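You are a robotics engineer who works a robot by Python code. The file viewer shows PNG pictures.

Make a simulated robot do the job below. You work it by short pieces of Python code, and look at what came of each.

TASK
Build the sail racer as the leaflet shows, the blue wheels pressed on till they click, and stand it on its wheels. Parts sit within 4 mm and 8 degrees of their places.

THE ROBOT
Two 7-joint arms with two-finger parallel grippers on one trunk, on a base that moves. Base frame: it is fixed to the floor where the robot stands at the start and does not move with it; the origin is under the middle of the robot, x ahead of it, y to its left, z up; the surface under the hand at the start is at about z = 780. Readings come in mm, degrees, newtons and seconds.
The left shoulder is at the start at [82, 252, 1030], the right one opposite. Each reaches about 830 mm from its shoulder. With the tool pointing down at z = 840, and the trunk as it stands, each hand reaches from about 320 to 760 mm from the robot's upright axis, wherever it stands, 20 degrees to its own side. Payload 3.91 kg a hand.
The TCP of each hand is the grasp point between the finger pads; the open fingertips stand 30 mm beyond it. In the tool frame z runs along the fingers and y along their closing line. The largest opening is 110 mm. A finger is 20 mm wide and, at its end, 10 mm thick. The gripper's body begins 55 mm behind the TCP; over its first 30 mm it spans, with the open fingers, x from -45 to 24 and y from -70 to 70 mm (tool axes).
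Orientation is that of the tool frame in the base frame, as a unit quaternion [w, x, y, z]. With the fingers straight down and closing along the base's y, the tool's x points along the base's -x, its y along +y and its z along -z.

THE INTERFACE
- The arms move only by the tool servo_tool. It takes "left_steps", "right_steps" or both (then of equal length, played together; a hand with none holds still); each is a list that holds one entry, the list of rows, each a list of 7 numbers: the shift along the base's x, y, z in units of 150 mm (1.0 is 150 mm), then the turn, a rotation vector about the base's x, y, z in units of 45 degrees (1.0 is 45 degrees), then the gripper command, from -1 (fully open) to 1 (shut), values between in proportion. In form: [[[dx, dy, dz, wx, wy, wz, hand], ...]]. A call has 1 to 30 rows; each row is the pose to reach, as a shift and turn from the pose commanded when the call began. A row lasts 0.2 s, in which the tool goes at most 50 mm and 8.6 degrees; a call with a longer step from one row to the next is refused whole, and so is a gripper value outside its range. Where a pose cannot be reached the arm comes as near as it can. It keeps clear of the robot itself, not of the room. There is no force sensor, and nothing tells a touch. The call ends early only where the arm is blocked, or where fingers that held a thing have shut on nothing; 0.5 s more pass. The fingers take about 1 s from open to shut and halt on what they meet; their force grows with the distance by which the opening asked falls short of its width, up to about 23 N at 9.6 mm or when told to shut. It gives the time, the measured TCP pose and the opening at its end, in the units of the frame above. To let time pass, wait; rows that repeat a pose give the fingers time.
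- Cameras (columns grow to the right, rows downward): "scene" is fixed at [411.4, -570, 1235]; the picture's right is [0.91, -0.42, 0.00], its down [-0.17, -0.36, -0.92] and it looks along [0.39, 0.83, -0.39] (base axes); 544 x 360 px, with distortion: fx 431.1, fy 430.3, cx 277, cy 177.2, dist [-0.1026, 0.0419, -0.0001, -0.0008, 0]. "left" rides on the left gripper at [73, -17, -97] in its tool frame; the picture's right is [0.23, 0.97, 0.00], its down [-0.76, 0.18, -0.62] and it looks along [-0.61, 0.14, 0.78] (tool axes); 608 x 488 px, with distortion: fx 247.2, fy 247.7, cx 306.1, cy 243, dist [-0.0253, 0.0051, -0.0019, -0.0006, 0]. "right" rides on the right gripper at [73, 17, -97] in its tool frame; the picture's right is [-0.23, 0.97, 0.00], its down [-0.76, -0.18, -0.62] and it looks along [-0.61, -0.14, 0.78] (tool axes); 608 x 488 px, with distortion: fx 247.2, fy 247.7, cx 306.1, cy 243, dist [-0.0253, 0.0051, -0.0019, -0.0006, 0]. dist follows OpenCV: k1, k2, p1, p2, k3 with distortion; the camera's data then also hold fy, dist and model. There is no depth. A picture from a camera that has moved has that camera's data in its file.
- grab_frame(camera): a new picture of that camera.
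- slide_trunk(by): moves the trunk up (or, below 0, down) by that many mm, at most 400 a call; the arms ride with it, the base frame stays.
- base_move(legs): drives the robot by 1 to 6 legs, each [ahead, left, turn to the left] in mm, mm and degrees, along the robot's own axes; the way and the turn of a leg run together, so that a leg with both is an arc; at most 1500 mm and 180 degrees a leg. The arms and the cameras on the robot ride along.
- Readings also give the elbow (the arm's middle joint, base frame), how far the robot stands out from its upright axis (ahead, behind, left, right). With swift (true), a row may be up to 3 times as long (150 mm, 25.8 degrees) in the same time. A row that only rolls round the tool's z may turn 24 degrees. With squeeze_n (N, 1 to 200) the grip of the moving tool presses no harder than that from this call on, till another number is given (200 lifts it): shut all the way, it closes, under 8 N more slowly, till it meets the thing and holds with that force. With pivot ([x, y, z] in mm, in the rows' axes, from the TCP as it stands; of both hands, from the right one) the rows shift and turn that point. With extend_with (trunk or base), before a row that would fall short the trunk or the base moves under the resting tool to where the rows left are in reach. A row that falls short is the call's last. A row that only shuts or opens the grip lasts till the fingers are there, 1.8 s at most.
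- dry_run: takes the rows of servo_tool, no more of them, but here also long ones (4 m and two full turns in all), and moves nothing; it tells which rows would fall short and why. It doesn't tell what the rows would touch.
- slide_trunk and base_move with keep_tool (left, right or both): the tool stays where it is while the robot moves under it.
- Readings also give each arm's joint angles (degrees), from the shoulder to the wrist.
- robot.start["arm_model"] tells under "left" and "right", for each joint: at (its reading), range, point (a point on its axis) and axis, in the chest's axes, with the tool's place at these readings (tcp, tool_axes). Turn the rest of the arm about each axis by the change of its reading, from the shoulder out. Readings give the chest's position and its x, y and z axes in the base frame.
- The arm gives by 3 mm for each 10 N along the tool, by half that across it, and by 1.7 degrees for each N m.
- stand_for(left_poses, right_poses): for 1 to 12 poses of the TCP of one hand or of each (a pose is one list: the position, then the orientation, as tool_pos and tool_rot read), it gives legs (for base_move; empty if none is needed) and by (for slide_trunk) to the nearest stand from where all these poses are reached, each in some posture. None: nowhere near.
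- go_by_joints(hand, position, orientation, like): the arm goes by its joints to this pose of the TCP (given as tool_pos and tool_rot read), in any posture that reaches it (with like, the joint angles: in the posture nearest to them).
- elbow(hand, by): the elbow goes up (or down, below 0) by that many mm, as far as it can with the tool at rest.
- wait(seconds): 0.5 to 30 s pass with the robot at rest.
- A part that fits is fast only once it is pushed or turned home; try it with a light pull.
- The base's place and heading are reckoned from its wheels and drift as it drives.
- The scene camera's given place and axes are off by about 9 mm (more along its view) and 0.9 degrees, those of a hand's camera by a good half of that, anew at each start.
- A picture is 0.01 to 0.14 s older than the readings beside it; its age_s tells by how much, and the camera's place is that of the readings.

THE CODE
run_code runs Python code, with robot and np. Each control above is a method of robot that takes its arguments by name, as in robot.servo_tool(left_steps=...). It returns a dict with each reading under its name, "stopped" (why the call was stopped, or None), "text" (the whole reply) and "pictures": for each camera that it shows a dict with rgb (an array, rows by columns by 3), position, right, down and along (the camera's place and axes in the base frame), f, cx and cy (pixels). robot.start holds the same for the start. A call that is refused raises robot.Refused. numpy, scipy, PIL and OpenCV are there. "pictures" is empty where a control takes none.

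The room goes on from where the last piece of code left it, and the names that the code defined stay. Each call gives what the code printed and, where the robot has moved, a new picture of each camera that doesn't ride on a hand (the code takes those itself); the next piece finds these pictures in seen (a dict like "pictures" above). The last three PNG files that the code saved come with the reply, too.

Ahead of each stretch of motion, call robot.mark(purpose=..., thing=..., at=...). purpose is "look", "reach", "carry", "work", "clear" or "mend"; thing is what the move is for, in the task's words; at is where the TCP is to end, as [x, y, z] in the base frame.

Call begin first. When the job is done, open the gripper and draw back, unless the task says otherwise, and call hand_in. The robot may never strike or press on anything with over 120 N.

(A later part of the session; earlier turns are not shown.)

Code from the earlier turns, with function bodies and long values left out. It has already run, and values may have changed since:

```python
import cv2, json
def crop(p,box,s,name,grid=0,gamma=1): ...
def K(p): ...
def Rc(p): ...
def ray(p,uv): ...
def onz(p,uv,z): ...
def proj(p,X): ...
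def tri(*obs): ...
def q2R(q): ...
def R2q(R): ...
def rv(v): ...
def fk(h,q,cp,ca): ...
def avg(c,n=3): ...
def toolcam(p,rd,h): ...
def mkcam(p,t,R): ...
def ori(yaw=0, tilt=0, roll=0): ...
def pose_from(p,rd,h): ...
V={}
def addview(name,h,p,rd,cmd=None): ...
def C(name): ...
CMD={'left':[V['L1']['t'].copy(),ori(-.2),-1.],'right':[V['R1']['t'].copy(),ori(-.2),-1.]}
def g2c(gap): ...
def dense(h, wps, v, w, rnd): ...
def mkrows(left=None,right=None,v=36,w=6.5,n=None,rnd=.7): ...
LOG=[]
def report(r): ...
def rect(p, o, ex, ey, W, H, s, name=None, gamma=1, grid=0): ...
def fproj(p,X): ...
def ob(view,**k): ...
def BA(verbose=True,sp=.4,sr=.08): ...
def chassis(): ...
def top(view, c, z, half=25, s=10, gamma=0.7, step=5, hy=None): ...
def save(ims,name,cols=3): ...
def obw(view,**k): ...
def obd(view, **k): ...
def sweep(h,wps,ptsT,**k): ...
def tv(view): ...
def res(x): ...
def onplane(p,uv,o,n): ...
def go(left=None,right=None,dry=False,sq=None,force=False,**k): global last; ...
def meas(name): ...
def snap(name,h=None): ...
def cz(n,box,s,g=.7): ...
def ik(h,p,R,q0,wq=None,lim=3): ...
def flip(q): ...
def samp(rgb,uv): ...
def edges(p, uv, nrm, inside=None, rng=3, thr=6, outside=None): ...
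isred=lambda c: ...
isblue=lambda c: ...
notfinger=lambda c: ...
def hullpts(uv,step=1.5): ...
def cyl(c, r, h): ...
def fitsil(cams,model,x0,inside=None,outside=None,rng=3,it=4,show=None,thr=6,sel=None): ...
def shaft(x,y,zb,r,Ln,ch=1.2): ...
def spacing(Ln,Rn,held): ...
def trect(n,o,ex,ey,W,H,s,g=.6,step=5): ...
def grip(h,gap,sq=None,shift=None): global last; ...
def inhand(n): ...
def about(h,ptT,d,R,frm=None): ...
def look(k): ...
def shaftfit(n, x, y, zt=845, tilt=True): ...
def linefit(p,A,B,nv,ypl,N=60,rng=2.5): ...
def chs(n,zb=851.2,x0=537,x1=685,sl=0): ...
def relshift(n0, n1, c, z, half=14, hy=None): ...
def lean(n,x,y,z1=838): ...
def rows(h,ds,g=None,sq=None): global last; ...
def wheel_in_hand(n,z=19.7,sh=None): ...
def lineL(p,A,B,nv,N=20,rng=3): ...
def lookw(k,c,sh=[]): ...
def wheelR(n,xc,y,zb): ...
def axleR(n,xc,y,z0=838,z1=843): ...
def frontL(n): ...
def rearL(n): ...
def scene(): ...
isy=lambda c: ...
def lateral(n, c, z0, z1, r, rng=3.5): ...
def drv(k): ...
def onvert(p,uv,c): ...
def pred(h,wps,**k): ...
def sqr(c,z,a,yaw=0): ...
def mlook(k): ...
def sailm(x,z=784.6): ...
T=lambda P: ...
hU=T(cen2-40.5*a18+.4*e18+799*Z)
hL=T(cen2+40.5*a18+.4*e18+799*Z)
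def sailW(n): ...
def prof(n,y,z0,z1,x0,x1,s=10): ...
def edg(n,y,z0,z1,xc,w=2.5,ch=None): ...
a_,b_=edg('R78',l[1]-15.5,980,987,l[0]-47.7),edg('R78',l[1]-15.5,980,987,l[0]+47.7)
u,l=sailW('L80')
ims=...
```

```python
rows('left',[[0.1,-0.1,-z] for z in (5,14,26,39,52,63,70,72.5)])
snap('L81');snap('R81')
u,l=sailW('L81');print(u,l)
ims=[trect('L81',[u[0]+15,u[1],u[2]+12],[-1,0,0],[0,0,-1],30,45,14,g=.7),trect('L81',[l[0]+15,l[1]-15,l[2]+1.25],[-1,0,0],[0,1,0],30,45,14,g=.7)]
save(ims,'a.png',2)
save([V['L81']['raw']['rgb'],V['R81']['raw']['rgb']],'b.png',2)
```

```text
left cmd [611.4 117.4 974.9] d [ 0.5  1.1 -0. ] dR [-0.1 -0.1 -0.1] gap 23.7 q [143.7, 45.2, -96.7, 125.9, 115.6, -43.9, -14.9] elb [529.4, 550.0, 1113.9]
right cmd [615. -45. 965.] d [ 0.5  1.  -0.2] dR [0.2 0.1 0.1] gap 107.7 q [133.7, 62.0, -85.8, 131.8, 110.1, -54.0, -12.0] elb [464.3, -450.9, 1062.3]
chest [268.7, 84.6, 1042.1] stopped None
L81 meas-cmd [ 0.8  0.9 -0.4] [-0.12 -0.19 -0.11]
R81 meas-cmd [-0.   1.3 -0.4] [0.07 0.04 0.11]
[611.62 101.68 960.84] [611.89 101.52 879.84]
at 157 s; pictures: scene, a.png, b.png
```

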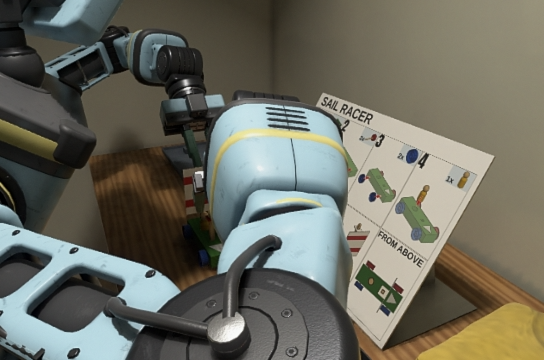

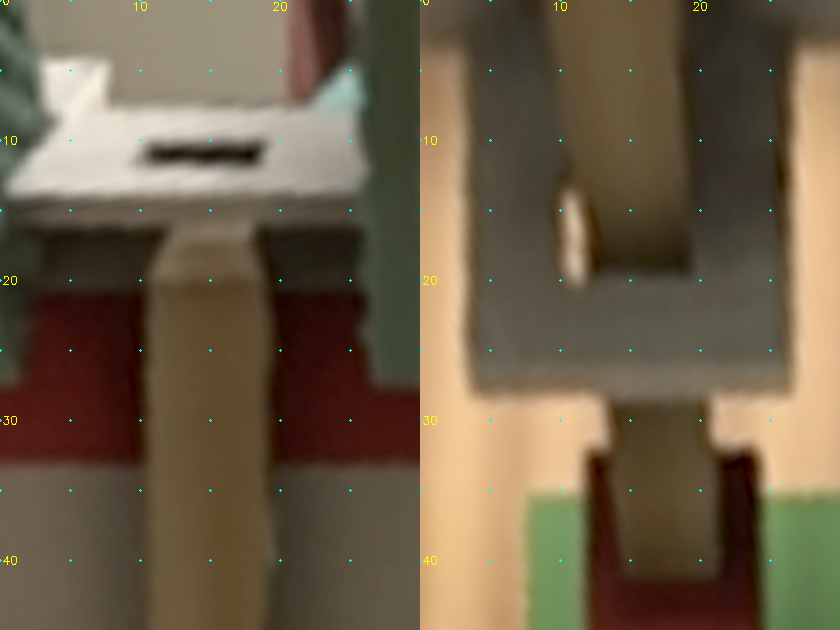

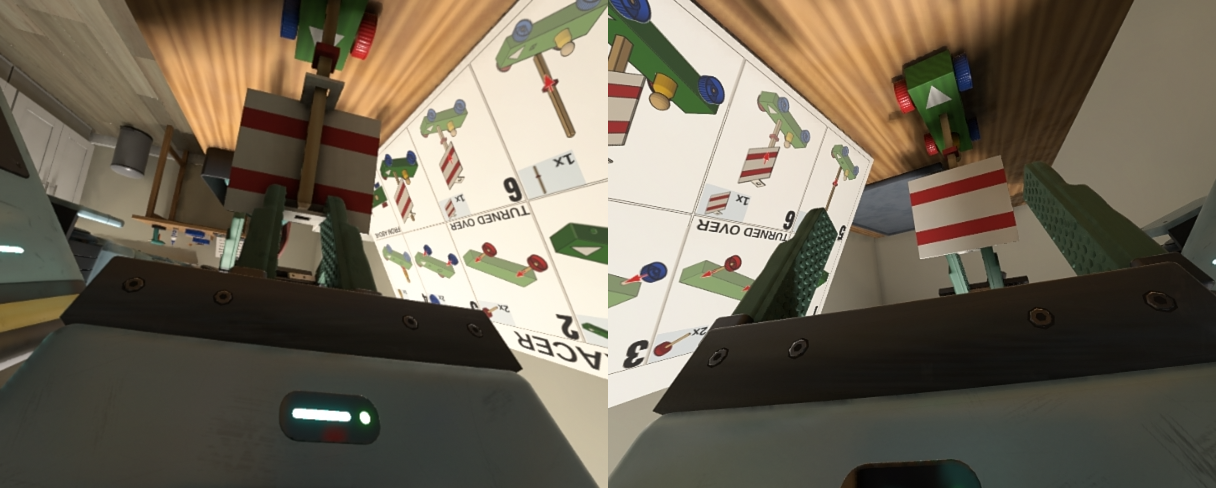

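```python
rows('left',[[-0.3,-0.4,-z] for z in (1.5,5,9)])
snap('L82');snap('R82')
u,l=sailW('L82');print(u,l)
ims=[trect('L82',[u[0]+15,u[1],u[2]+22],[-1,0,0],[0,0,-1],30,45,14,g=.7),trect('L82',[l[0]+15,l[1]+4,l[2]+10],[-1,0,0],[0,0,-1],30,45,14,g=.6)]
save(ims,'a.png',2)
```

```text
left cmd [611.1 117.  965.9] d [-0.2 -0.8 -0.3] dR [-0.1 -0.1 -0.1] gap 23.7 q [143.7, 45.0, -98.7, 126.3, 114.7, -42.1, -15.1] elb [528.7, 547.9, 1114.2]
right cmd [615. -45. 965.] d [ 0.4  1.  -0.2] dR [0.2 0.1 0.1] gap 107.7 q [133.6, 62.0, -85.8, 131.8, 110.0, -54.0, -12.0] elb [464.3, -450.9, 1062.3]
chest [268.5, 84.5, 1042.6] stopped None
L82 meas-cmd [ 0.9  0.1 -0.6] [-0.14 -0.14 -0.11]
R82 meas-cmd [-0.   1.2 -0.6] [0.06 0.04 0.11]
[611.46 100.43 951.67] [611.66 100.23 870.67]
at 158 s; pictures: scene, a.png
```

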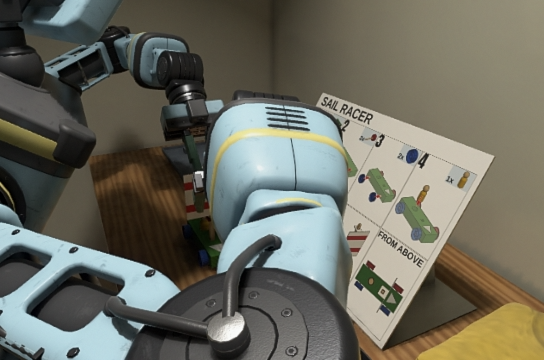

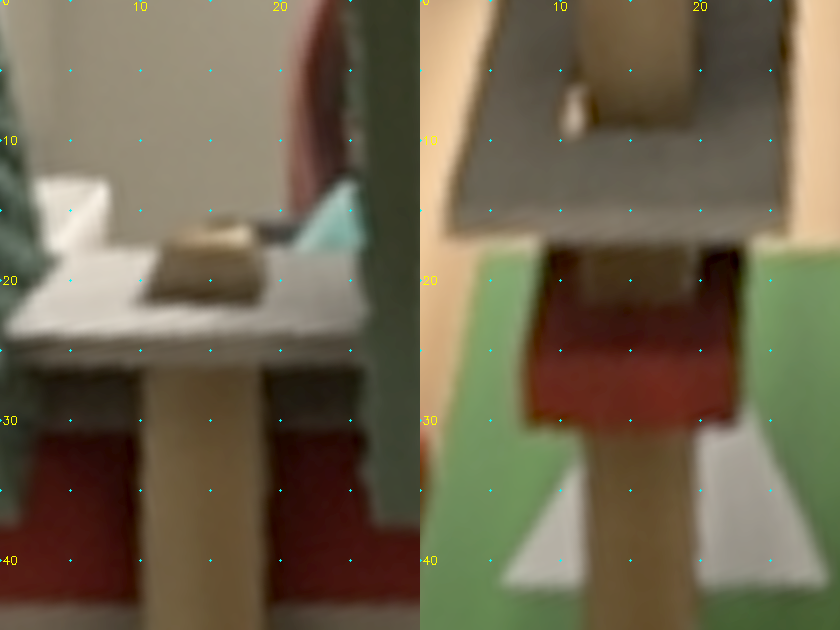

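```python
names=list(V.keys());print(names[-32:])
for n in names[-32:-12]: print(n,V[n]['t'].round(1))
ns=[n for n in names if n[0]=='R'][-11:]
ims=[]
for n in ns:
    im=trect(n,[626.3,97,880],[-1,0,0],[0,0,-1],30,85,6,g=.6);cv2.putText(im,n,(110,30),0,.6,(255,255,255),2);ims.append(im)
save(ims,'a.png',6)
```

```text
['L65', 'L66', 'R66', 'L67', 'L68', 'L69', 'R69', 'L70', 'R70', 'L71', 'R71', 'L72', 'R72', 'L73', 'R73', 'L74', 'R74', 'L75', 'R75', 'L76', 'R76', 'L77', 'L78', 'R78', 'L79', 'R79', 'L80', 'R80', 'L81', 'R81', 'L82', 'R82']
L65 [607.1 151.7 843. ]
L66 [718.3 659.3 989. ]
R66 [615.3 -44.1 964.3]
L67 [719.9 662.2 906.2]
L68 [719.7 662.2 905.7]
L69 [720.6 661.7 941.3]
R69 [615.  -43.8 964.6]
L70 [609.1 101.5 942.7]
R70 [615.1 -43.9 965.3]
L71 [612.7 102.5 934.1]
R71 [615.1 -43.9 965.3]
L72 [613.5 101.8 926.8]
R72 [615.1 -43.9 965.3]
L73 [612.6 101.2 914.8]
R73 [615.1 -43.9 965.3]
L74 [612.6 100.8 914.5]
R74 [614.6 -44.4 965. ]
L75 [612.5 100.3 914.1]
R75 [615.  -44.4 965.3]
L76 [746.2 534.  849.8]
at 158 s; pictures: a.png
```

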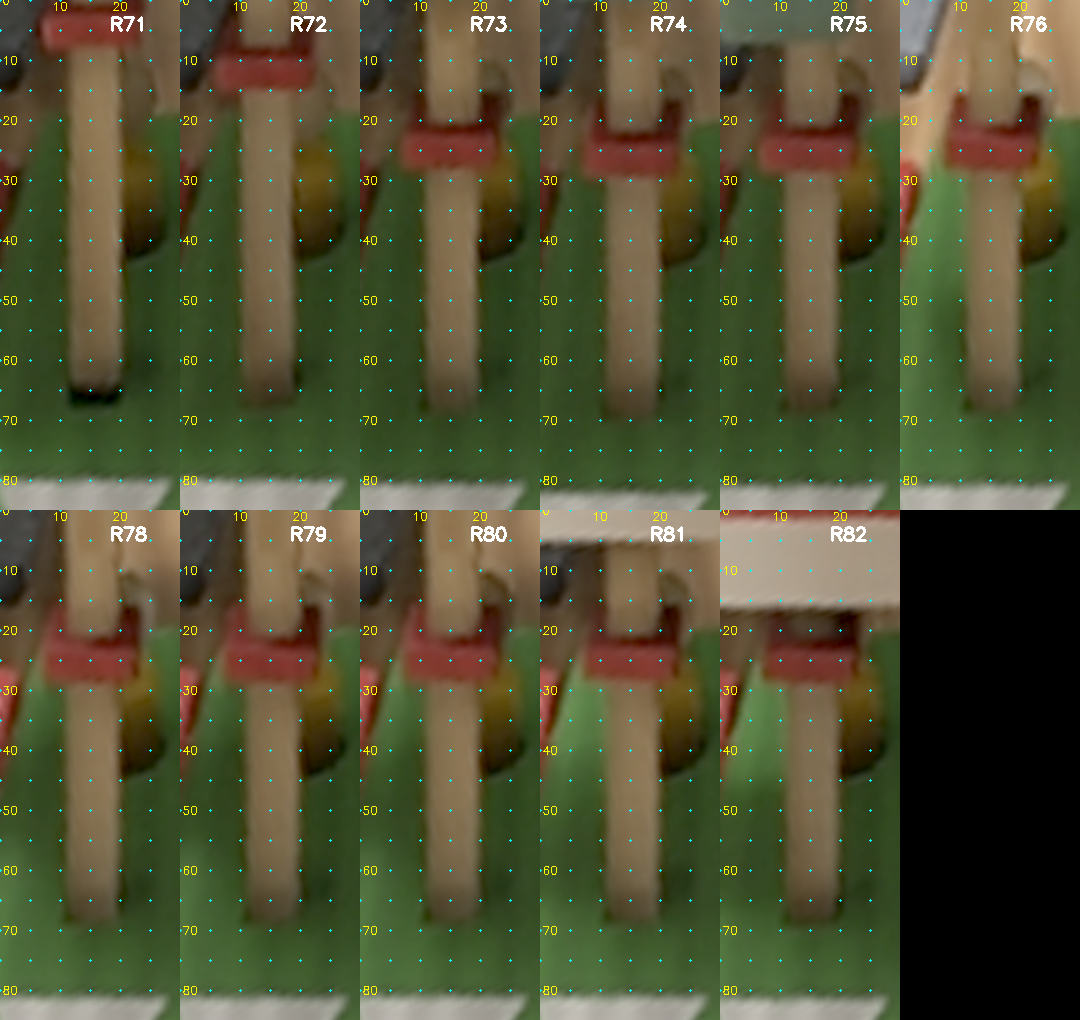

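```python
rows('left',[[-0.1,0.3,-z] for z in (4,8,10)])
snap('L83');snap('R83')
u,l=sailW('L83');print(u,l)
ims=[trect('L83',[u[0]+15,u[1],u[2]+22],[-1,0,0],[0,0,-1],30,45,12,g=.7),trect('L83',[l[0]+15,l[1]+4,l[2]+10],[-1,0,0],[0,0,-1],30,45,12,g=.6),trect('R83',[626.3,97,880],[-1,0,0],[0,0,-1],30,45,12,g=.6)]
save(ims,'a.png',3)
```

```text
left cmd [611.  117.3 955.9] d [-0.4  0.3  0.5] dR [-0.1 -0.1 -0.1] gap 23.7 q [142.9, 45.2, -99.4, 127.0, 113.2, -41.3, -14.7] elb [532.3, 547.9, 1110.5]
right cmd [615. -45. 965.] d [ 0.5  1.  -0.2] dR [0.2 0.1 0.1] gap 107.7 q [133.6, 62.0, -85.8, 131.8, 110.0, -54.0, -12.0] elb [464.3, -450.9, 1062.3]
chest [268.6, 84.6, 1042.6] stopped None
L83 meas-cmd [-0.   0.6  0.2] [-0.13 -0.14 -0.14]
R83 meas-cmd [ 0.   1.2 -0.6] [0.06 0.04 0.11]
[610.36 101.27 942.45] [610.55 101.09 861.45]
at 159 s; pictures: scene, a.png
```

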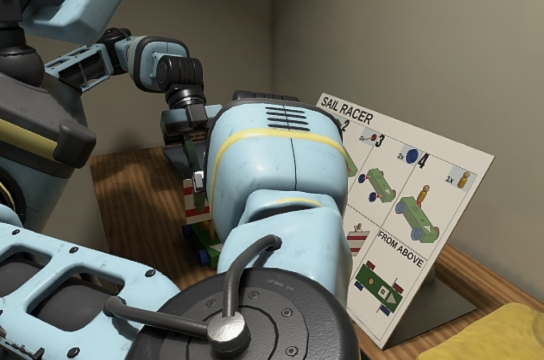

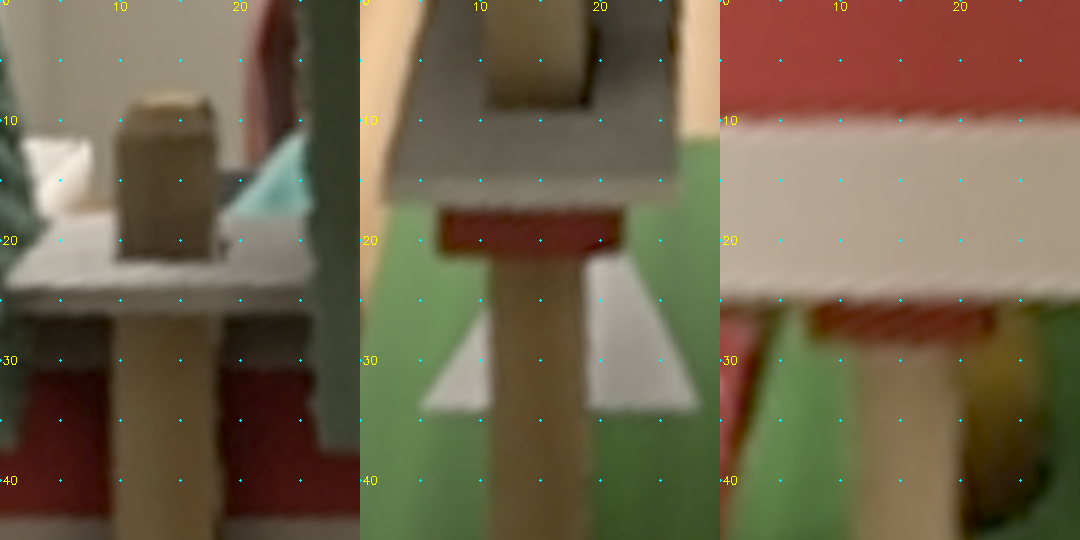

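```python
end=[611,240,1035]
wb=[(CMD['left'][0]+[0,28,28],None,None,14),(end,None,None,32)]
go(left=wb,dry=True)
robot.mark(purpose='clear',thing='sail',at=end)
grip('left',48,sq=200)
wb[1]=(end,None,108,32)
go(left=wb)
snap('L84');snap('R84')
save([V['L84']['raw']['rgb'],V['R84']['raw']['rgb']],'a.png',2)
save([trect('L84',[681.3,101,975],[-1,0,0],[0,0,-1],140,300,3,g=.6,step=20),trect('R84',[541.3,101,975],[1,0,0],[0,0,-1],140,300,3,g=.6,step=20)],'b.png',2)
```

```text
9 rows every row is in reach
left cmd [611.  117.3 955.9] d [-0.6  0.3  0.3] dR [-0.1 -0.1 -0.1] gap 47.7 q [142.9, 45.2, -99.4, 127.0, 113.1, -41.3, -14.7] elb [532.3, 547.9, 1110.5]
right cmd [615. -45. 965.] d [ 0.5  1.  -0.2] dR [0.2 0.1 0.1] gap 107.7 q [133.6, 62.0, -85.8, 131.8, 110.0, -54.0, -12.0] elb [464.3, -450.9, 1062.3]
chest [268.6, 84.6, 1042.6] stopped None
left cmd [ 611.  240. 1035.] d [0.8 0.4 0.3] dR [-0.4  0.2 -0. ] gap 108.2 q [147.1, 64.9, -89.9, 123.7, 132.6, -62.4, -32.2] elb [443.3, 622.3, 1095.4]
right cmd [615. -45. 965.] d [ 0.4  0.9 -0.3] dR [0.2 0.1 0.1] gap 107.7 q [133.6, 62.0, -85.8, 131.8, 110.1, -54.0, -12.0] elb [464.3, -450.9, 1062.3]
chest [268.6, 84.6, 1042.1] stopped None
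L84 meas-cmd [ 1.5  1.  -0.2] [-0.29  0.08  0.02]
R84 meas-cmd [-0.1  1.2 -0.6] [0.07 0.08 0.11]
at 162 s; pictures: scene, a.png, b.png
```

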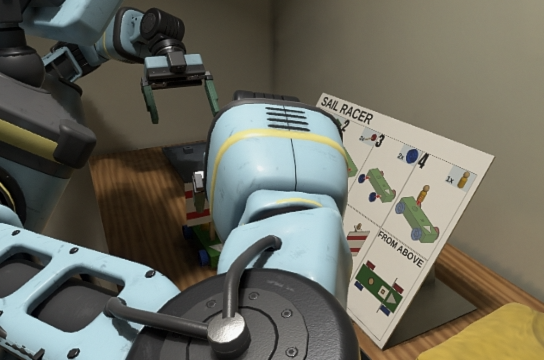

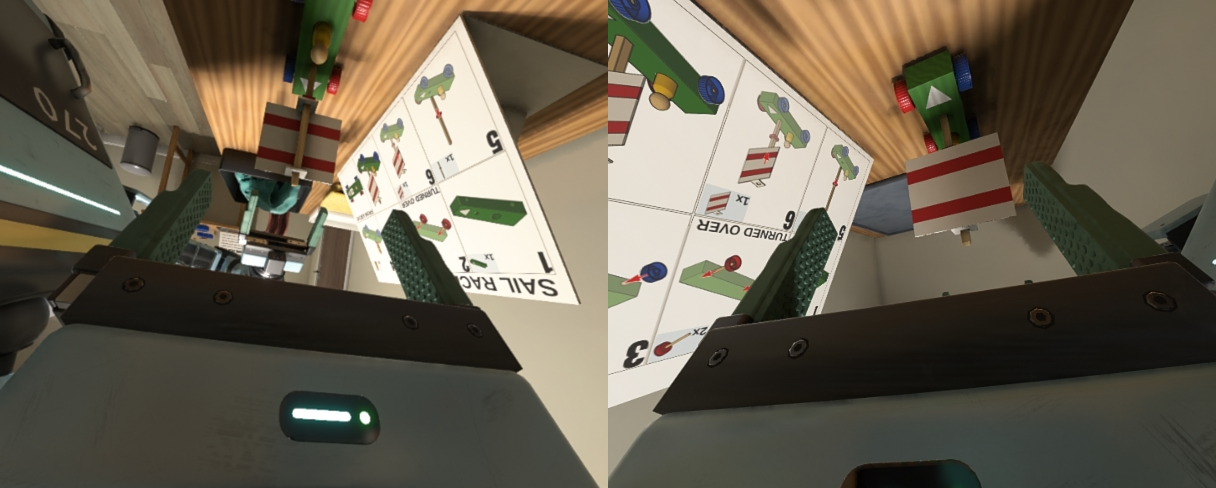

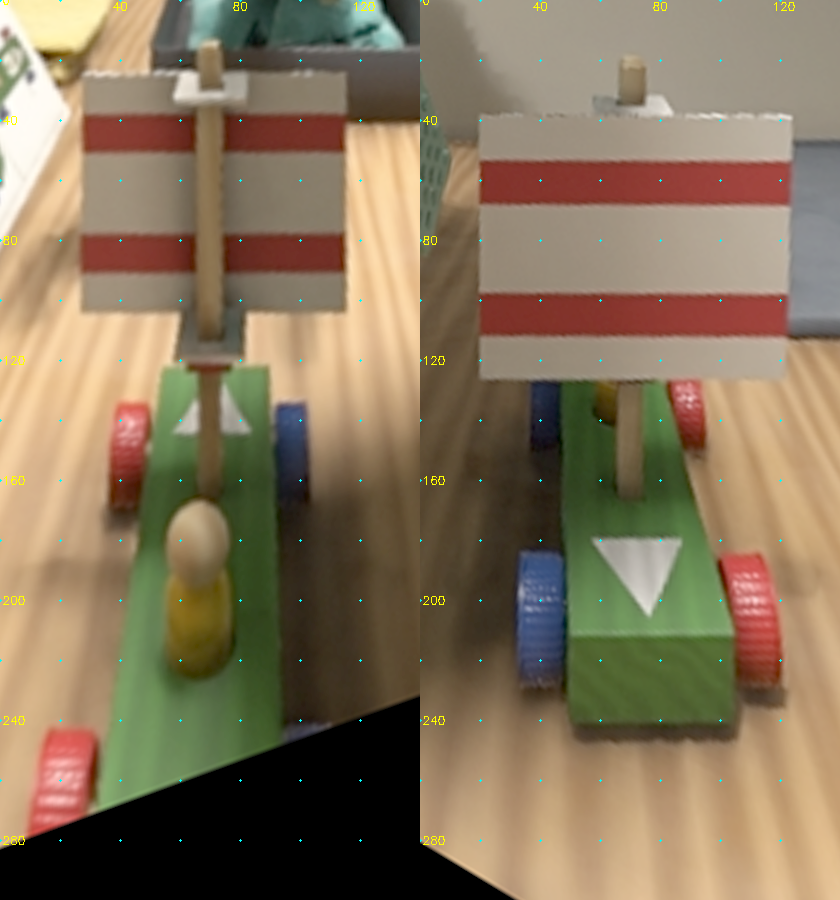

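```python
s=robot.grab_frame(camera='scene')['pictures']['scene']['rgb']
a=cv2.resize(s[205:335,325:455],None,fx=4.5,fy=4.5,interpolation=cv2.INTER_CUBIC)
b=np.ascontiguousarray(cz('R84',(95,75,225,205),4.5,1.)[::-1,::-1])
save([a,b],'a.png',2)
save([trect(n,[551.3,85.5,965],[1,0,0],[0,0,-1],120,125,5,g=.7,step=10) for n in('R83','R84')],'b.png',2)
```

```text
at 162 s; pictures: a.png, b.png
```

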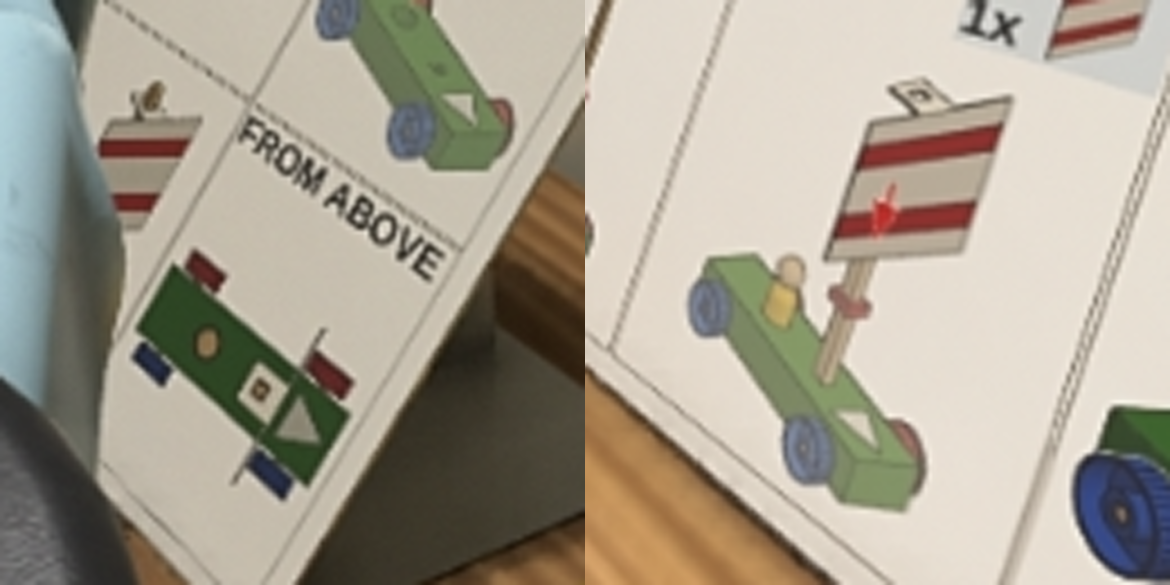

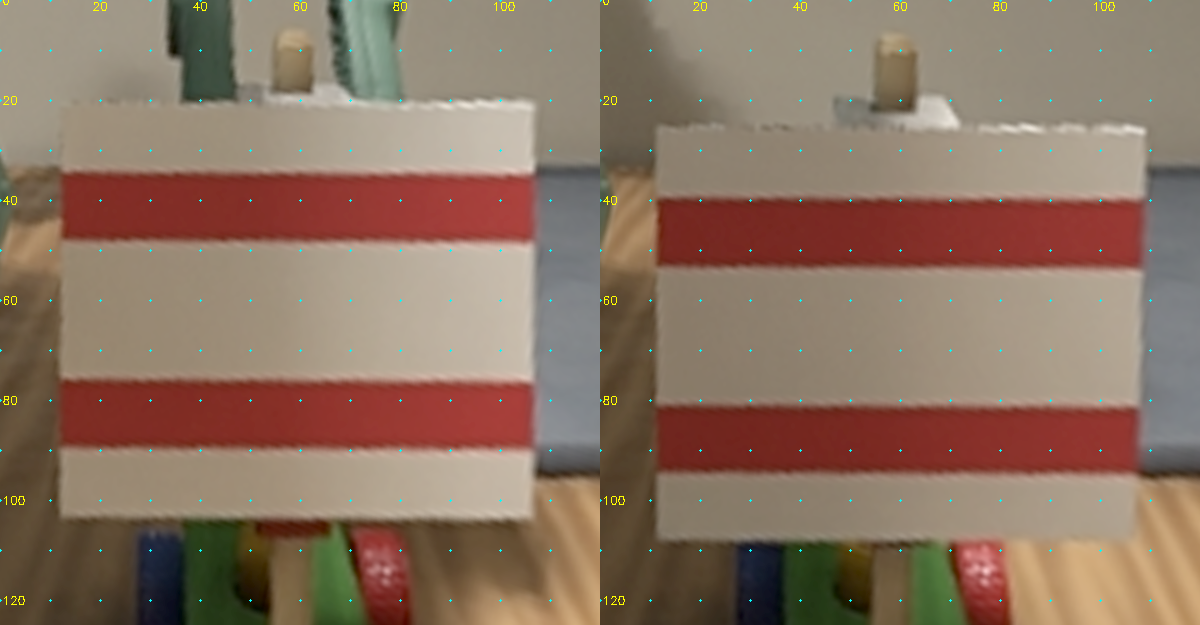

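```python
for r_,c_ in LOG[-20:-9]:
    k=[x for x in r_ if 'left' in x and 'pos' in x][0]
    print(c_['left'][0].round(1),np.round(np.array(r_[k])-c_['left'][0],1))
snap('L85');snap('R85')
for n in('R83','R84','R85'):
    dz=0 if n=='R83' else -4.7
    for z in (919,878):
        a_,b_=edg(n,85.5,z+dz,z+dz+8,563.2),edg(n,85.5,z+dz,z+dz+8,658.6);print(n,z,round((a_+b_)/2,2),round(b_-a_,2))
save([trect('L85',[631.3,105,875],[-1,0,0],[0,0,-1],40,80,8,g=.6),trect('L85',[631.3,101,970],[-1,0,0],[0,0,-1],40,80,8,g=.6),trect('R83',[591.3,97,860],[1,0,0],[0,0,-1],40,80,8,g=.6),trect('R85',[591.3,97,860],[1,0,0],[0,0,-1],40,80,8,g=.6)],'a.png',4)
up=np.array([132,0,270.]);up/=np.linalg.norm(up)
o=np.array([738,200,780.])+310*up
save([np.ascontiguousarray(rect(C(n),o,[0,-1,0],-up,440,320,2.6,gamma=1.)) for n in('R85','L78')],'b.png',1)
# which stored views see panel 6 / the finished picture best
nrm=np.cross([0,-1,0],up)
for nm,P in (('p6',np.array([738,25,780.])+65*up),('p7',np.array([738,-75,780.])+65*up)):
    L_=[]
    for n in V:
        try:
            p=C(n);q=fproj(p,np.array([P,P+up,P+[0,1,0]]))
        except Exception: continue
        if (P-p['position'])@np.array(p['along'])>0.5*np.linalg.norm(P-p['position']) and 20<q[0,0]<590 and 20<q[0,1]<250: L_.append((round(abs(np.linalg.det(q[1:]-q[0]))**.5,2),n))
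    print(nm,sorted(L_)[::-1][:14])
```

```text
[719.6 661.3 905. ] [-0.6  1.1  0.3]
[719.6 660.8 905. ] [-0.6  1.3  0.1]
[719.6 660.8 940. ] [0.4 0.7 1. ]
[610.  102.5 941. ] [-1.8 -1.1  1.5]
[612.7 102.3 933.7] [ 0.   0.2 -0.2]
[612.7 102.  926.7] [ 0.4 -0.6 -0.7]
[612.7 102.  913.7] [-0.9 -1.5  0. ]
[612.7 102.  909.9] [-1.1 -1.9  3.6]
[612.7 101.5 913.9] [ 0.1 -1.5 -0.7]
[746.7 533.3 851.3] [-0.4  1.  -1.7]
[747.8 534.1 816. ] [ 0.2 -0.6  0.1]
L85 meas-cmd [ 1.5  1.  -0.2] [-0.29  0.08  0.02]
R85 meas-cmd [-0.1  1.2 -0.6] [0.07 0.08 0.11]
R83 919 610.92 94.53
R83 878 610.64 94.84
R84 919 611.3 97.3
R84 878 610.94 96.32
R85 919 611.3 97.3
R85 878 610.95 96.3
p6 [(np.float64(1.18), 'L46'), (np.float64(0.97), 'R85'), (np.float64(0.97), 'R84'), (np.float64(0.97), 'R83'), (np.float64(0.97), 'R82'), (np.float64(0.97), 'R81'), (np.float64(0.97), 'R80'), (np.float64(0.97), 'R79'), (np.float64(0.97), 'R78'), (np.float64(0.97), 'R76'), (np.float64(0.97), 'R75'), (np.float64(0.97), 'R74'), (np.float64(0.97), 'R73'), (np.float64(0.97), 'R72')]
p7 [(np.float64(1.98), 'R85'), (np.float64(1.98), 'R84'), (np.float64(1.98), 'R83'), (np.float64(1.98), 'R82'), (np.float64(1.98), 'R81'), (np.float64(1.98), 'R80'), (np.float64(1.98), 'R79'), (np.float64(1.98), 'R78'), (np.float64(1.98), 'R76'), (np.float64(1.98), 'R73'), (np.float64(1.98), 'R72'), (np.float64(1.98), 'R71'), (np.float64(1.98), 'R70'), (np.float64(1.98), 'R69')]
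at 162 s; pictures: a.png, b.png
```

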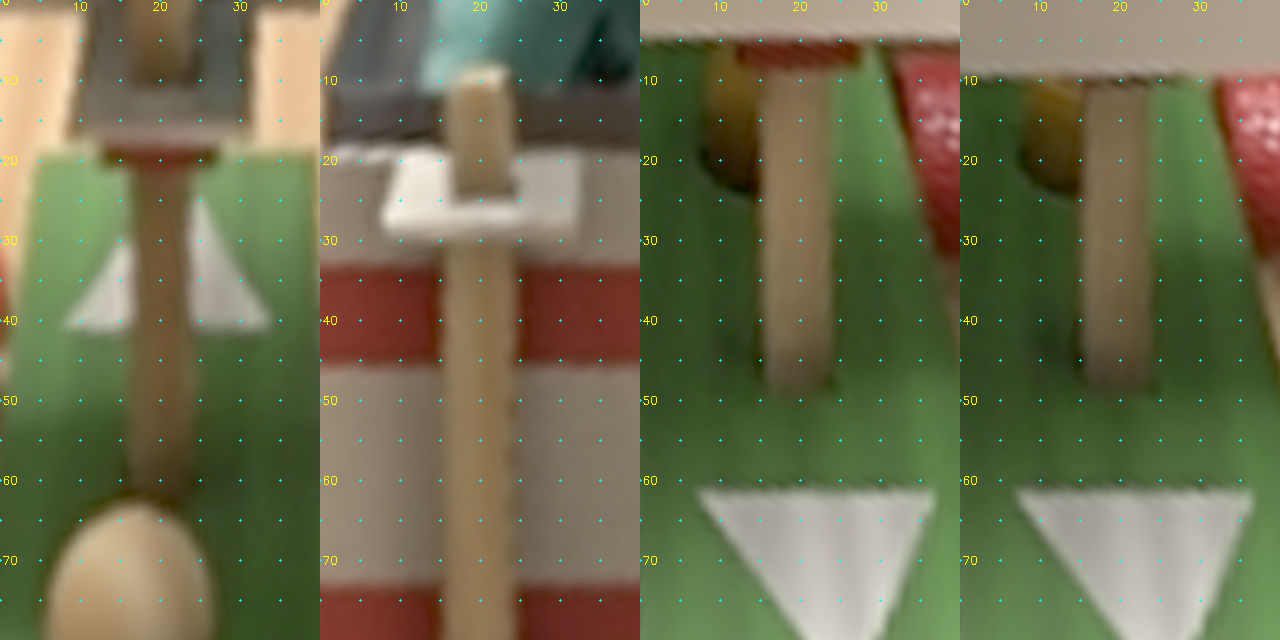

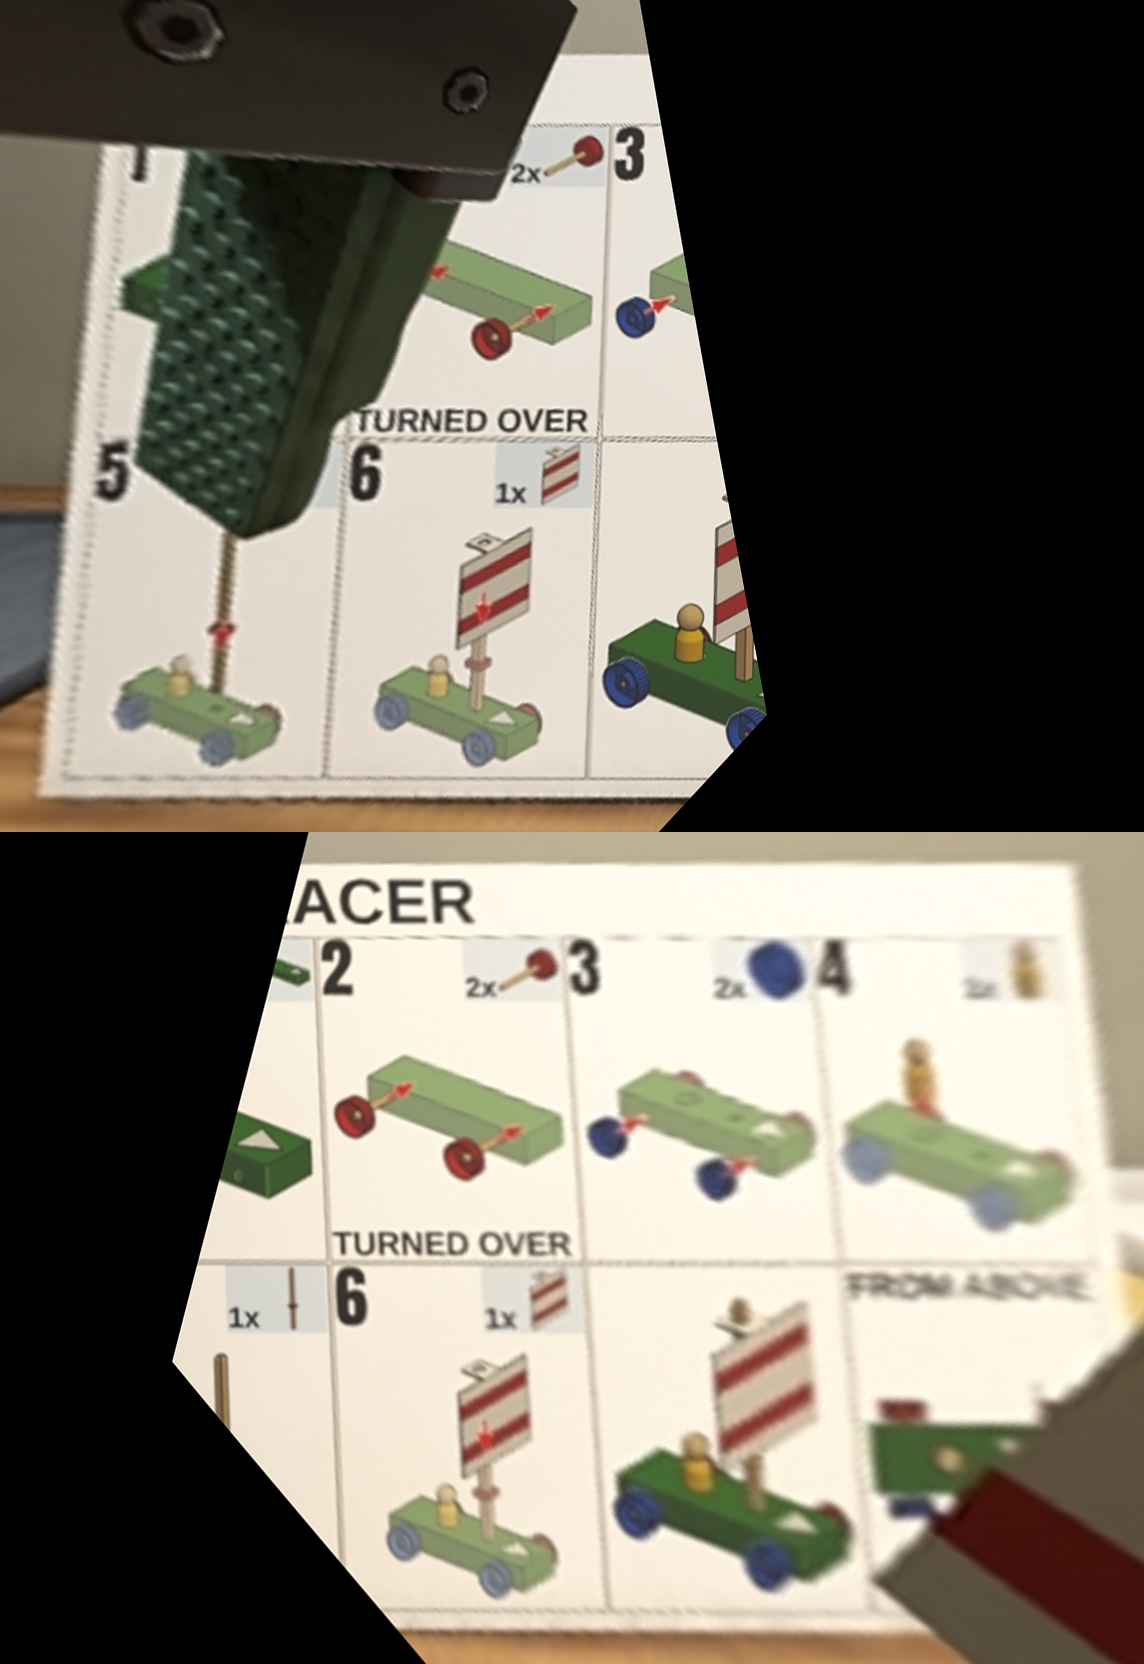

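```python
wr=[([611.2,30,944],ori(90,43),36,24),([611.2,44,942],None,None,8)]
go(right=wr+[([611.2,68,942],None,None,8)],dry=True)
pred('right',wr+[([611.2,68,942],None,None,8)])
# sail pose from the stripe edges
def stripes(n,side):
    p=C(n);y=85.3 if side<0 else 86.9;out=[]
    s=8;im=rect(p,[551.3,y,965],[1,0,0],[0,0,-1],120,125,s,gamma=1).astype(float)
    g=im.mean(2)
    for x in (575,590,632,647):
        col=g[:,int((x-4-551.3)*s):int((x+4-551.3)*s)].mean(1);d=np.gradient(col);zs=965-(np.arange(len(col))+.5)/s
        red=(im[...,0]/(im[...,1]+8))[:,int((x-4-551.3)*s):int((x+4-551.3)*s)].mean(1)>2
        tr=np.where(np.diff(red.astype(int))!=0)[0][:4];r_=[]
        for i in tr:
            w=np.abs(d[i-14:i+15])**2;r_.append((zs[i-14:i+15]*w).sum()/w.sum())
        out.append(r_)
    return np.array(out)
for n,sd in(('R83',-1),('R85',-1),('L85',1)):
    try: print(n,C(n)['position'],stripes(n,sd).round(2))
    except Exception as e: print(n,e)
zr,zl=stripes('R85',-1).mean(0),stripes('L85',1).mean(0)
def cross(nr,nl,zr,zl):
    pr,pl=C(nr)['position'],C(nl)['position']
    kr=(zr-pr[2])/(85.3-pr[1]);kl=(zl-pl[2])/(86.9-pl[1]);dy=(zl-zr)/(kr-kl);return dy.round(2),(zr+kr*dy).round(2)
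print(cross('R85','L85',zr,zl))
save([top(n,[611,85],810.2,25,8,hy=45) for n in('L85','R85')],'a.png',1)
```

```text
11 rows every row is in reach
[134.  61. -86. 132. 110. -54. -12.] elb [ 467. -446. 1063.] wr [ 594. -167. 1102.] 0.0
[132.  51. -87. 129. 108. -51. -13.] elb [ 516. -407. 1062.] wr [ 608. -113. 1087.] 0.0
[131.  45. -88. 127. 105. -50. -11.] elb [ 538. -382. 1064.] wr [ 611.  -83. 1081.] 0.0
[132.  41. -89. 126. 104. -49.  -8.] elb [ 551. -366. 1067.] wr [ 611.  -63. 1081.] 0.0
[132.  41. -89. 125. 103. -49.  -7.] elb [ 552. -364. 1067.] wr [ 611.  -62. 1081.] 0.0
R83 [ 585.35 -149.9   984.6 ] [[930.57 916.89 889.19 875.47]
 [930.56 916.81 889.13 875.39]
 [930.34 916.63 888.8  875.28]
 [930.15 916.67 888.82 875.22]]
R85 [ 585.24 -149.95  984.54] [[925.46 911.58 883.98 870.57]
 [925.47 911.51 883.94 870.5 ]
 [925.29 911.39 883.74 870.33]
 [925.07 911.46 883.66 870.33]]
L85 [ 596.81  364.96 1053.98] [[930.85 917.39 888.61 875.08]
 [930.69 917.32 888.73 875.09]
 [930.74 917.28 888.53 874.81]
 [930.5  917.19 888.55 875.  ]]
(array([-7.73, -7.24, -4.67, -4.04]), array([927.27, 913.73, 885.83, 872.39]))
at 162 s; pictures: scene, a.png
```

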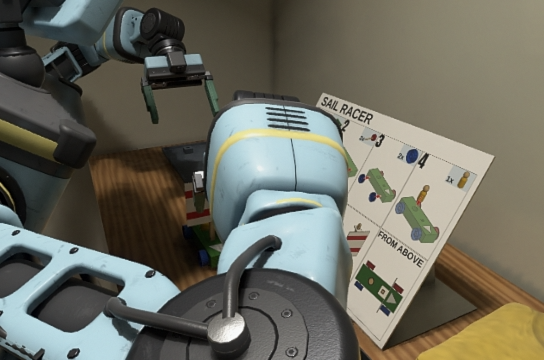

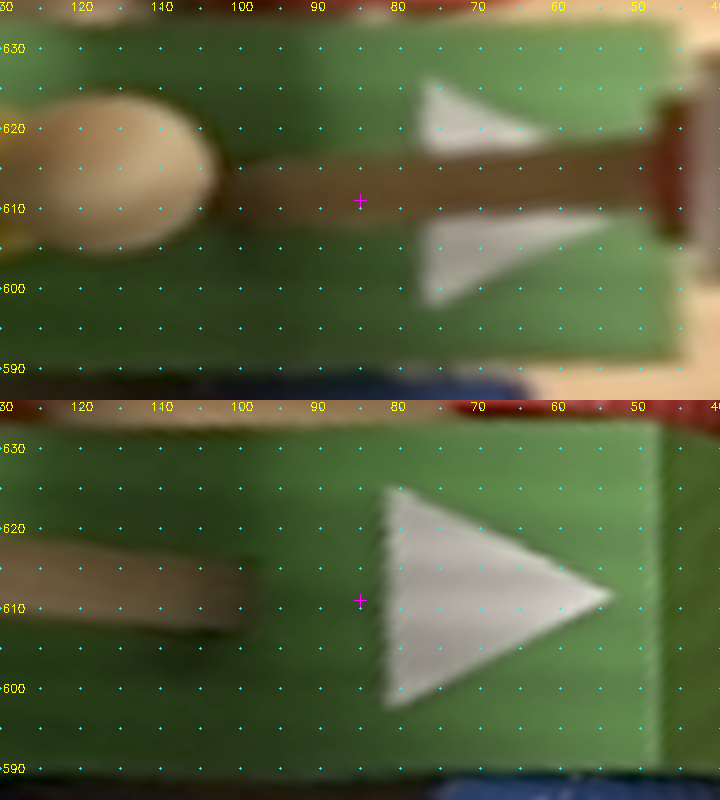

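```python
robot.mark(purpose='mend',thing='mast and sail',at=[611.2,66,942])
go(right=wr)
snap('L86');snap('R86')
save([V['L86']['raw']['rgb'],V['R86']['raw']['rgb']],'a.png',2)
print(stripes('L86',1).mean(0),stripes('L85',1).mean(0))
t,R=V['R86']['t'],V['R86']['R']
# side view of the inner finger faces (tool x-z plane)
ims=[]
for sg in(-1,1):
    ims.append(trect('R86',[t[0]+sg*18,t[1]-10,t[2]+10],[0,1,0],[0,0,-1],50,50,10,g=.5))
save(ims,'b.png',2)
```

```text
left cmd [ 611.  240. 1035.] d [1.  0.2 0. ] dR [-0.2  0.1  0.1] gap 108.2 q [147.2, 64.8, -89.8, 123.6, 132.7, -62.5, -32.1] elb [443.9, 622.1, 1094.8]
right cmd [611.2  44.  942. ] d [-0.2 -0.3  1. ] dR [ 0.1  0.2 -0.2] gap 35.8 q [131.8, 45.1, -88.4, 126.7, 106.0, -50.0, -10.6] elb [537.0, -382.8, 1061.6]
chest [269.7, 83.5, 1040.9] stopped None
L86 meas-cmd [ 1.7  0.7 -0. ] [-0.22  0.05  0.07]
R86 meas-cmd [0.3 0.4 1.5] [ 0.01  0.22 -0.22]
[931.01 917.57 888.86 875.26] [930.7  917.29 888.6  874.99]
at 164 s; pictures: scene, a.png, b.png
```

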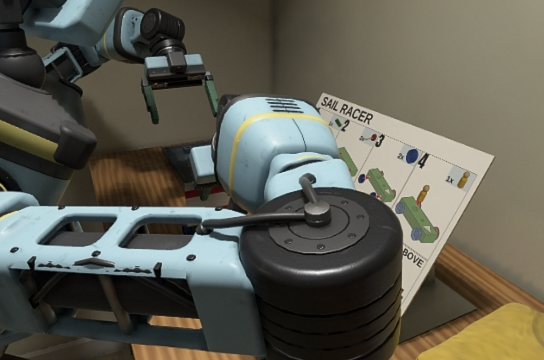

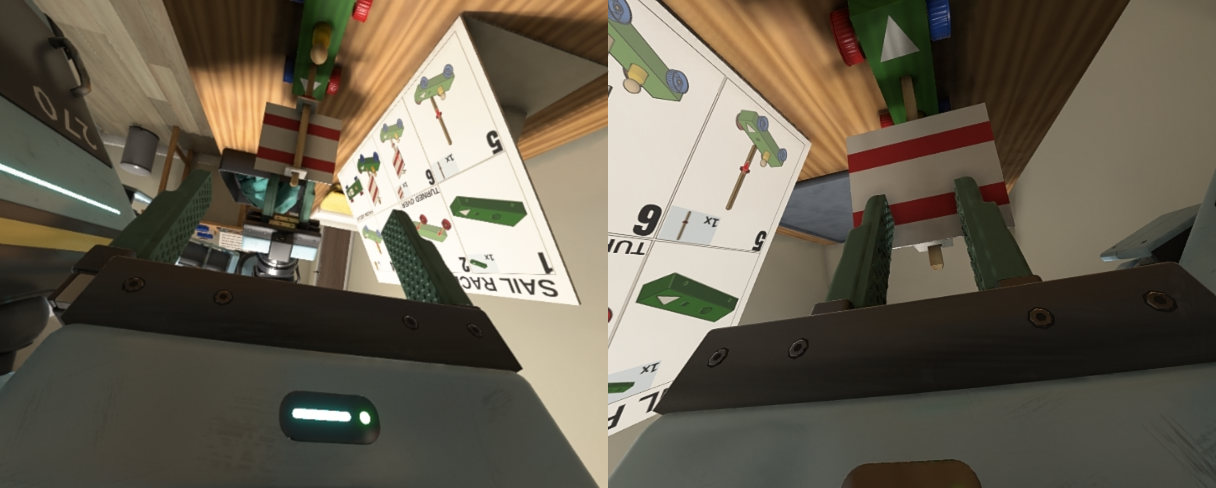

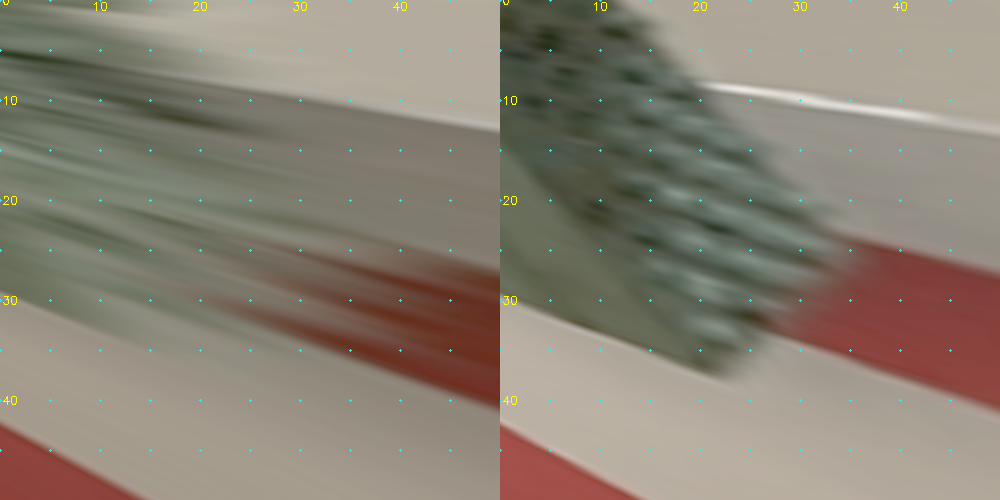

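```python
rows('right',[[0,d,0] for d in (4,7,10,13,16,19,21.5)])
snap('L87');snap('R87')
print(stripes('L87',1).mean(0)-stripes('L86',1).mean(0))
save([trect(n,[671.3,101,975],[-1,0,0],[0,0,-1],120,200,4.5,g=.6,step=10) for n in('L86','L87')],'a.png',2)
save([top(n,[611,85],811.7,25,8,hy=45) for n in('R86','R87')],'b.png',1)
def patchshift(n0,n1,box):
    a=V[n0]['raw']['rgb'].astype(np.float32).mean(2);b=V[n1]['raw']['rgb'].astype(np.float32).mean(2)
    W_=np.array([[1,0,box[0]],[0,1,box[1]]],np.float32)
    c_,W_=cv2.findTransformECC(np.ascontiguousarray(a[box[1]:box[3],box[0]:box[2]]),b,W_,cv2.MOTION_TRANSLATION,(3,100,1e-6),None,1)
    return (W_[:,2]-box[:2]).round(2),round(c_,3)
print('car',patchshift('L86','L87',(295,3,375,62)),'leaflet',patchshift('L86','L87',(405,55,470,150)))
```

```text
left cmd [ 611.  240. 1035.] d [0.9 0.1 0. ] dR [-0.2  0.1  0.1] gap 108.2 q [147.2, 64.8, -89.8, 123.6, 132.7, -62.5, -32.1] elb [443.9, 622.1, 1094.8]
right cmd [611.2  65.5 942. ] d [-0.3 -0.9 -0.3] dR [ 0.   0.2 -0.3] gap 35.8 q [131.9, 41.2, -88.6, 125.5, 103.7, -49.2, -7.3] elb [552.6, -367.0, 1065.5]
chest [269.7, 83.5, 1040.9] stopped None
L87 meas-cmd [ 1.6  0.7 -0. ] [-0.21  0.05  0.07]
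R87 meas-cmd [-0.1  0.1  0.3] [-0.02  0.21 -0.22]
[-5.11 -5.03 -4.46 -3.99]
car (array([ 0.58, -2.15]), 0.931) leaflet (array([0.08, 0.06]), 0.999)
at 165 s; pictures: scene, a.png, b.png
```

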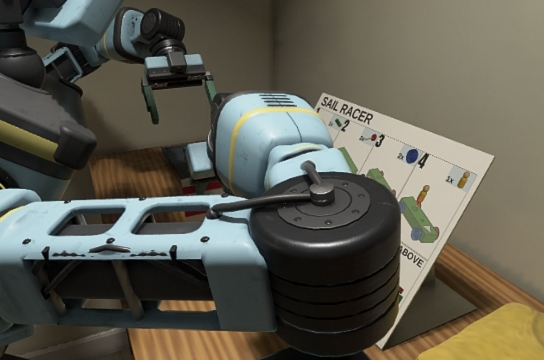

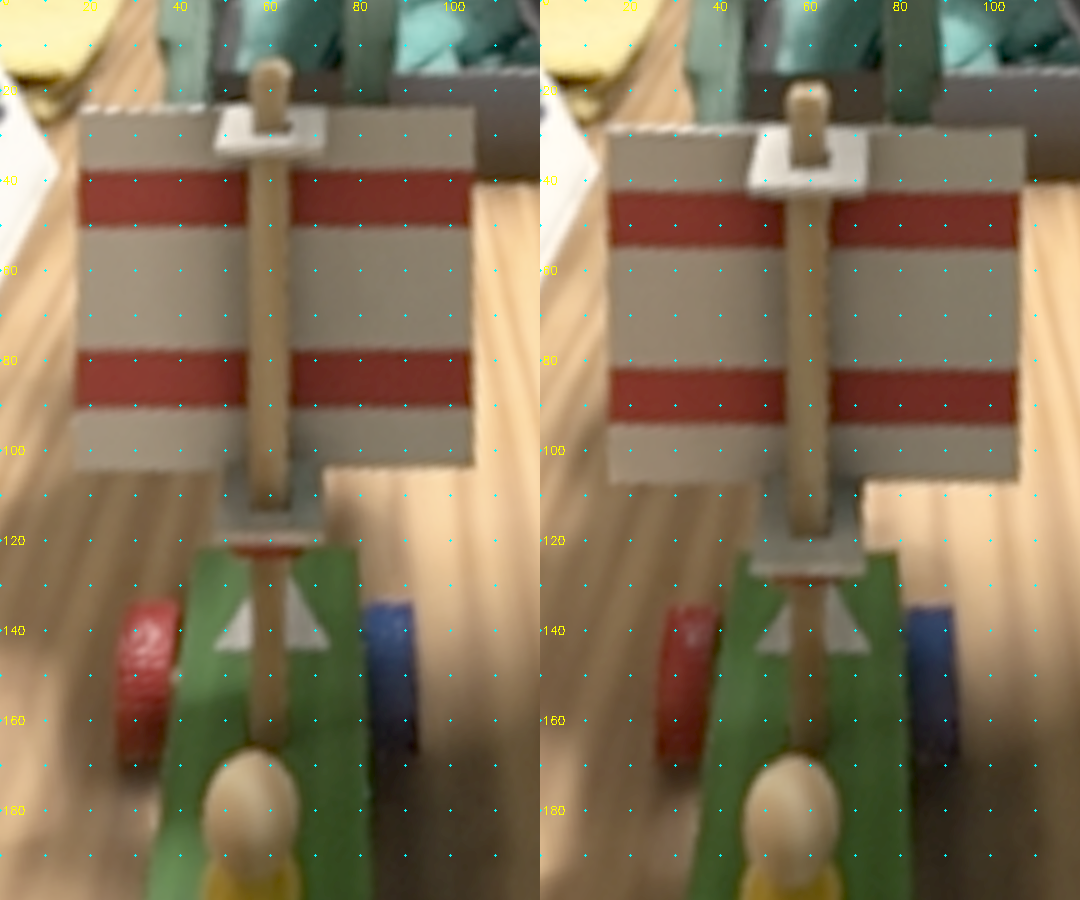

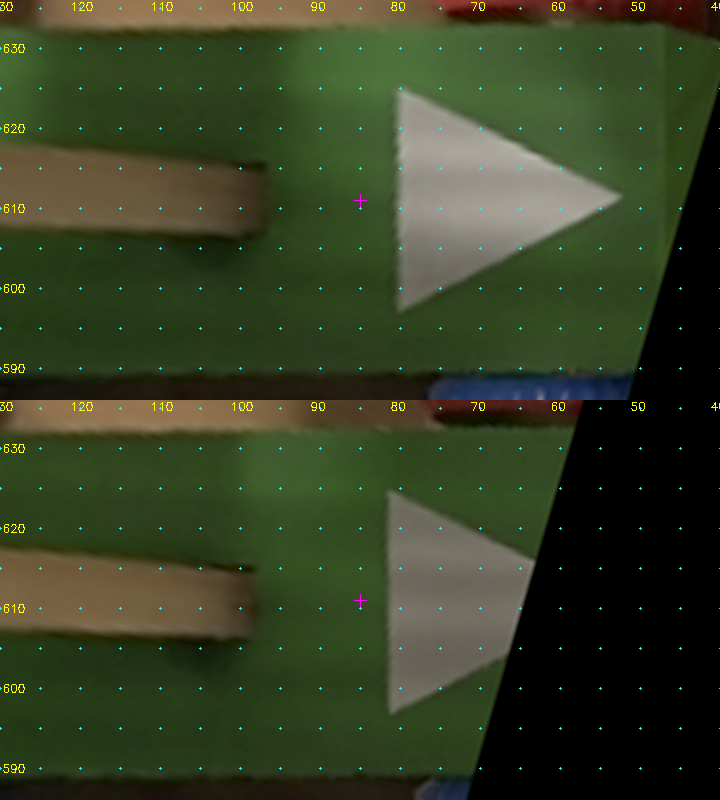

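```python
end=[611.2,-40,965]
robot.mark(purpose='clear',thing='mast and sail',at=end)
go(right=[([611.2,52,942],None,None,1.7),([611.2,40,942],None,None,6),(end,None,108,24)])
snap('L88');snap('R88')
print(stripes('L88',1).mean(0)-stripes('L86',1).mean(0))
print(cross('R88','L88',stripes('R88',-1).mean(0),stripes('L88',1).mean(0)))
save([trect(n,[671.3,101,975],[-1,0,0],[0,0,-1],120,200,3.4,g=.6,step=10) for n in('L86','L87','L88')],'a.png',3)
save([top(n,[611,85],811.7,25,8,hy=45) for n in('L88','R88')],'b.png',1)
save([V['L88']['raw']['rgb'],V['R88']['raw']['rgb']],'c.png',2)
```

```text
left cmd [ 611.  240. 1035.] d [ 1.   0.2 -0.1] dR [-0.2  0.1  0.1] gap 108.2 q [147.1, 64.8, -89.9, 123.6, 132.6, -62.4, -32.1] elb [440.6, 625.1, 1095.0]
right cmd [611.2 -40.  965. ] d [-1.4  0.9 -1.2] dR [-0.  -0.1  0.2] gap 108.4 q [130.1, 60.0, -82.6, 128.4, 117.0, -58.0, -24.7] elb [472.2, -444.0, 1052.0]
chest [269.6, 83.5, 1041.4] stopped None
L88 meas-cmd [ 1.8  0.8 -0.4] [-0.22  0.07  0.1 ]
R88 meas-cmd [-1.7  0.7 -1.3] [ 0.02 -0.02  0.13]
[-2.2  -2.17 -1.93 -1.79]
(array([-1.06, -1.26, -0.26, -0.35]), array([928.33, 914.76, 886.77, 873.24]))
at 169 s; pictures: scene, a.png, b.png, c.png
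```

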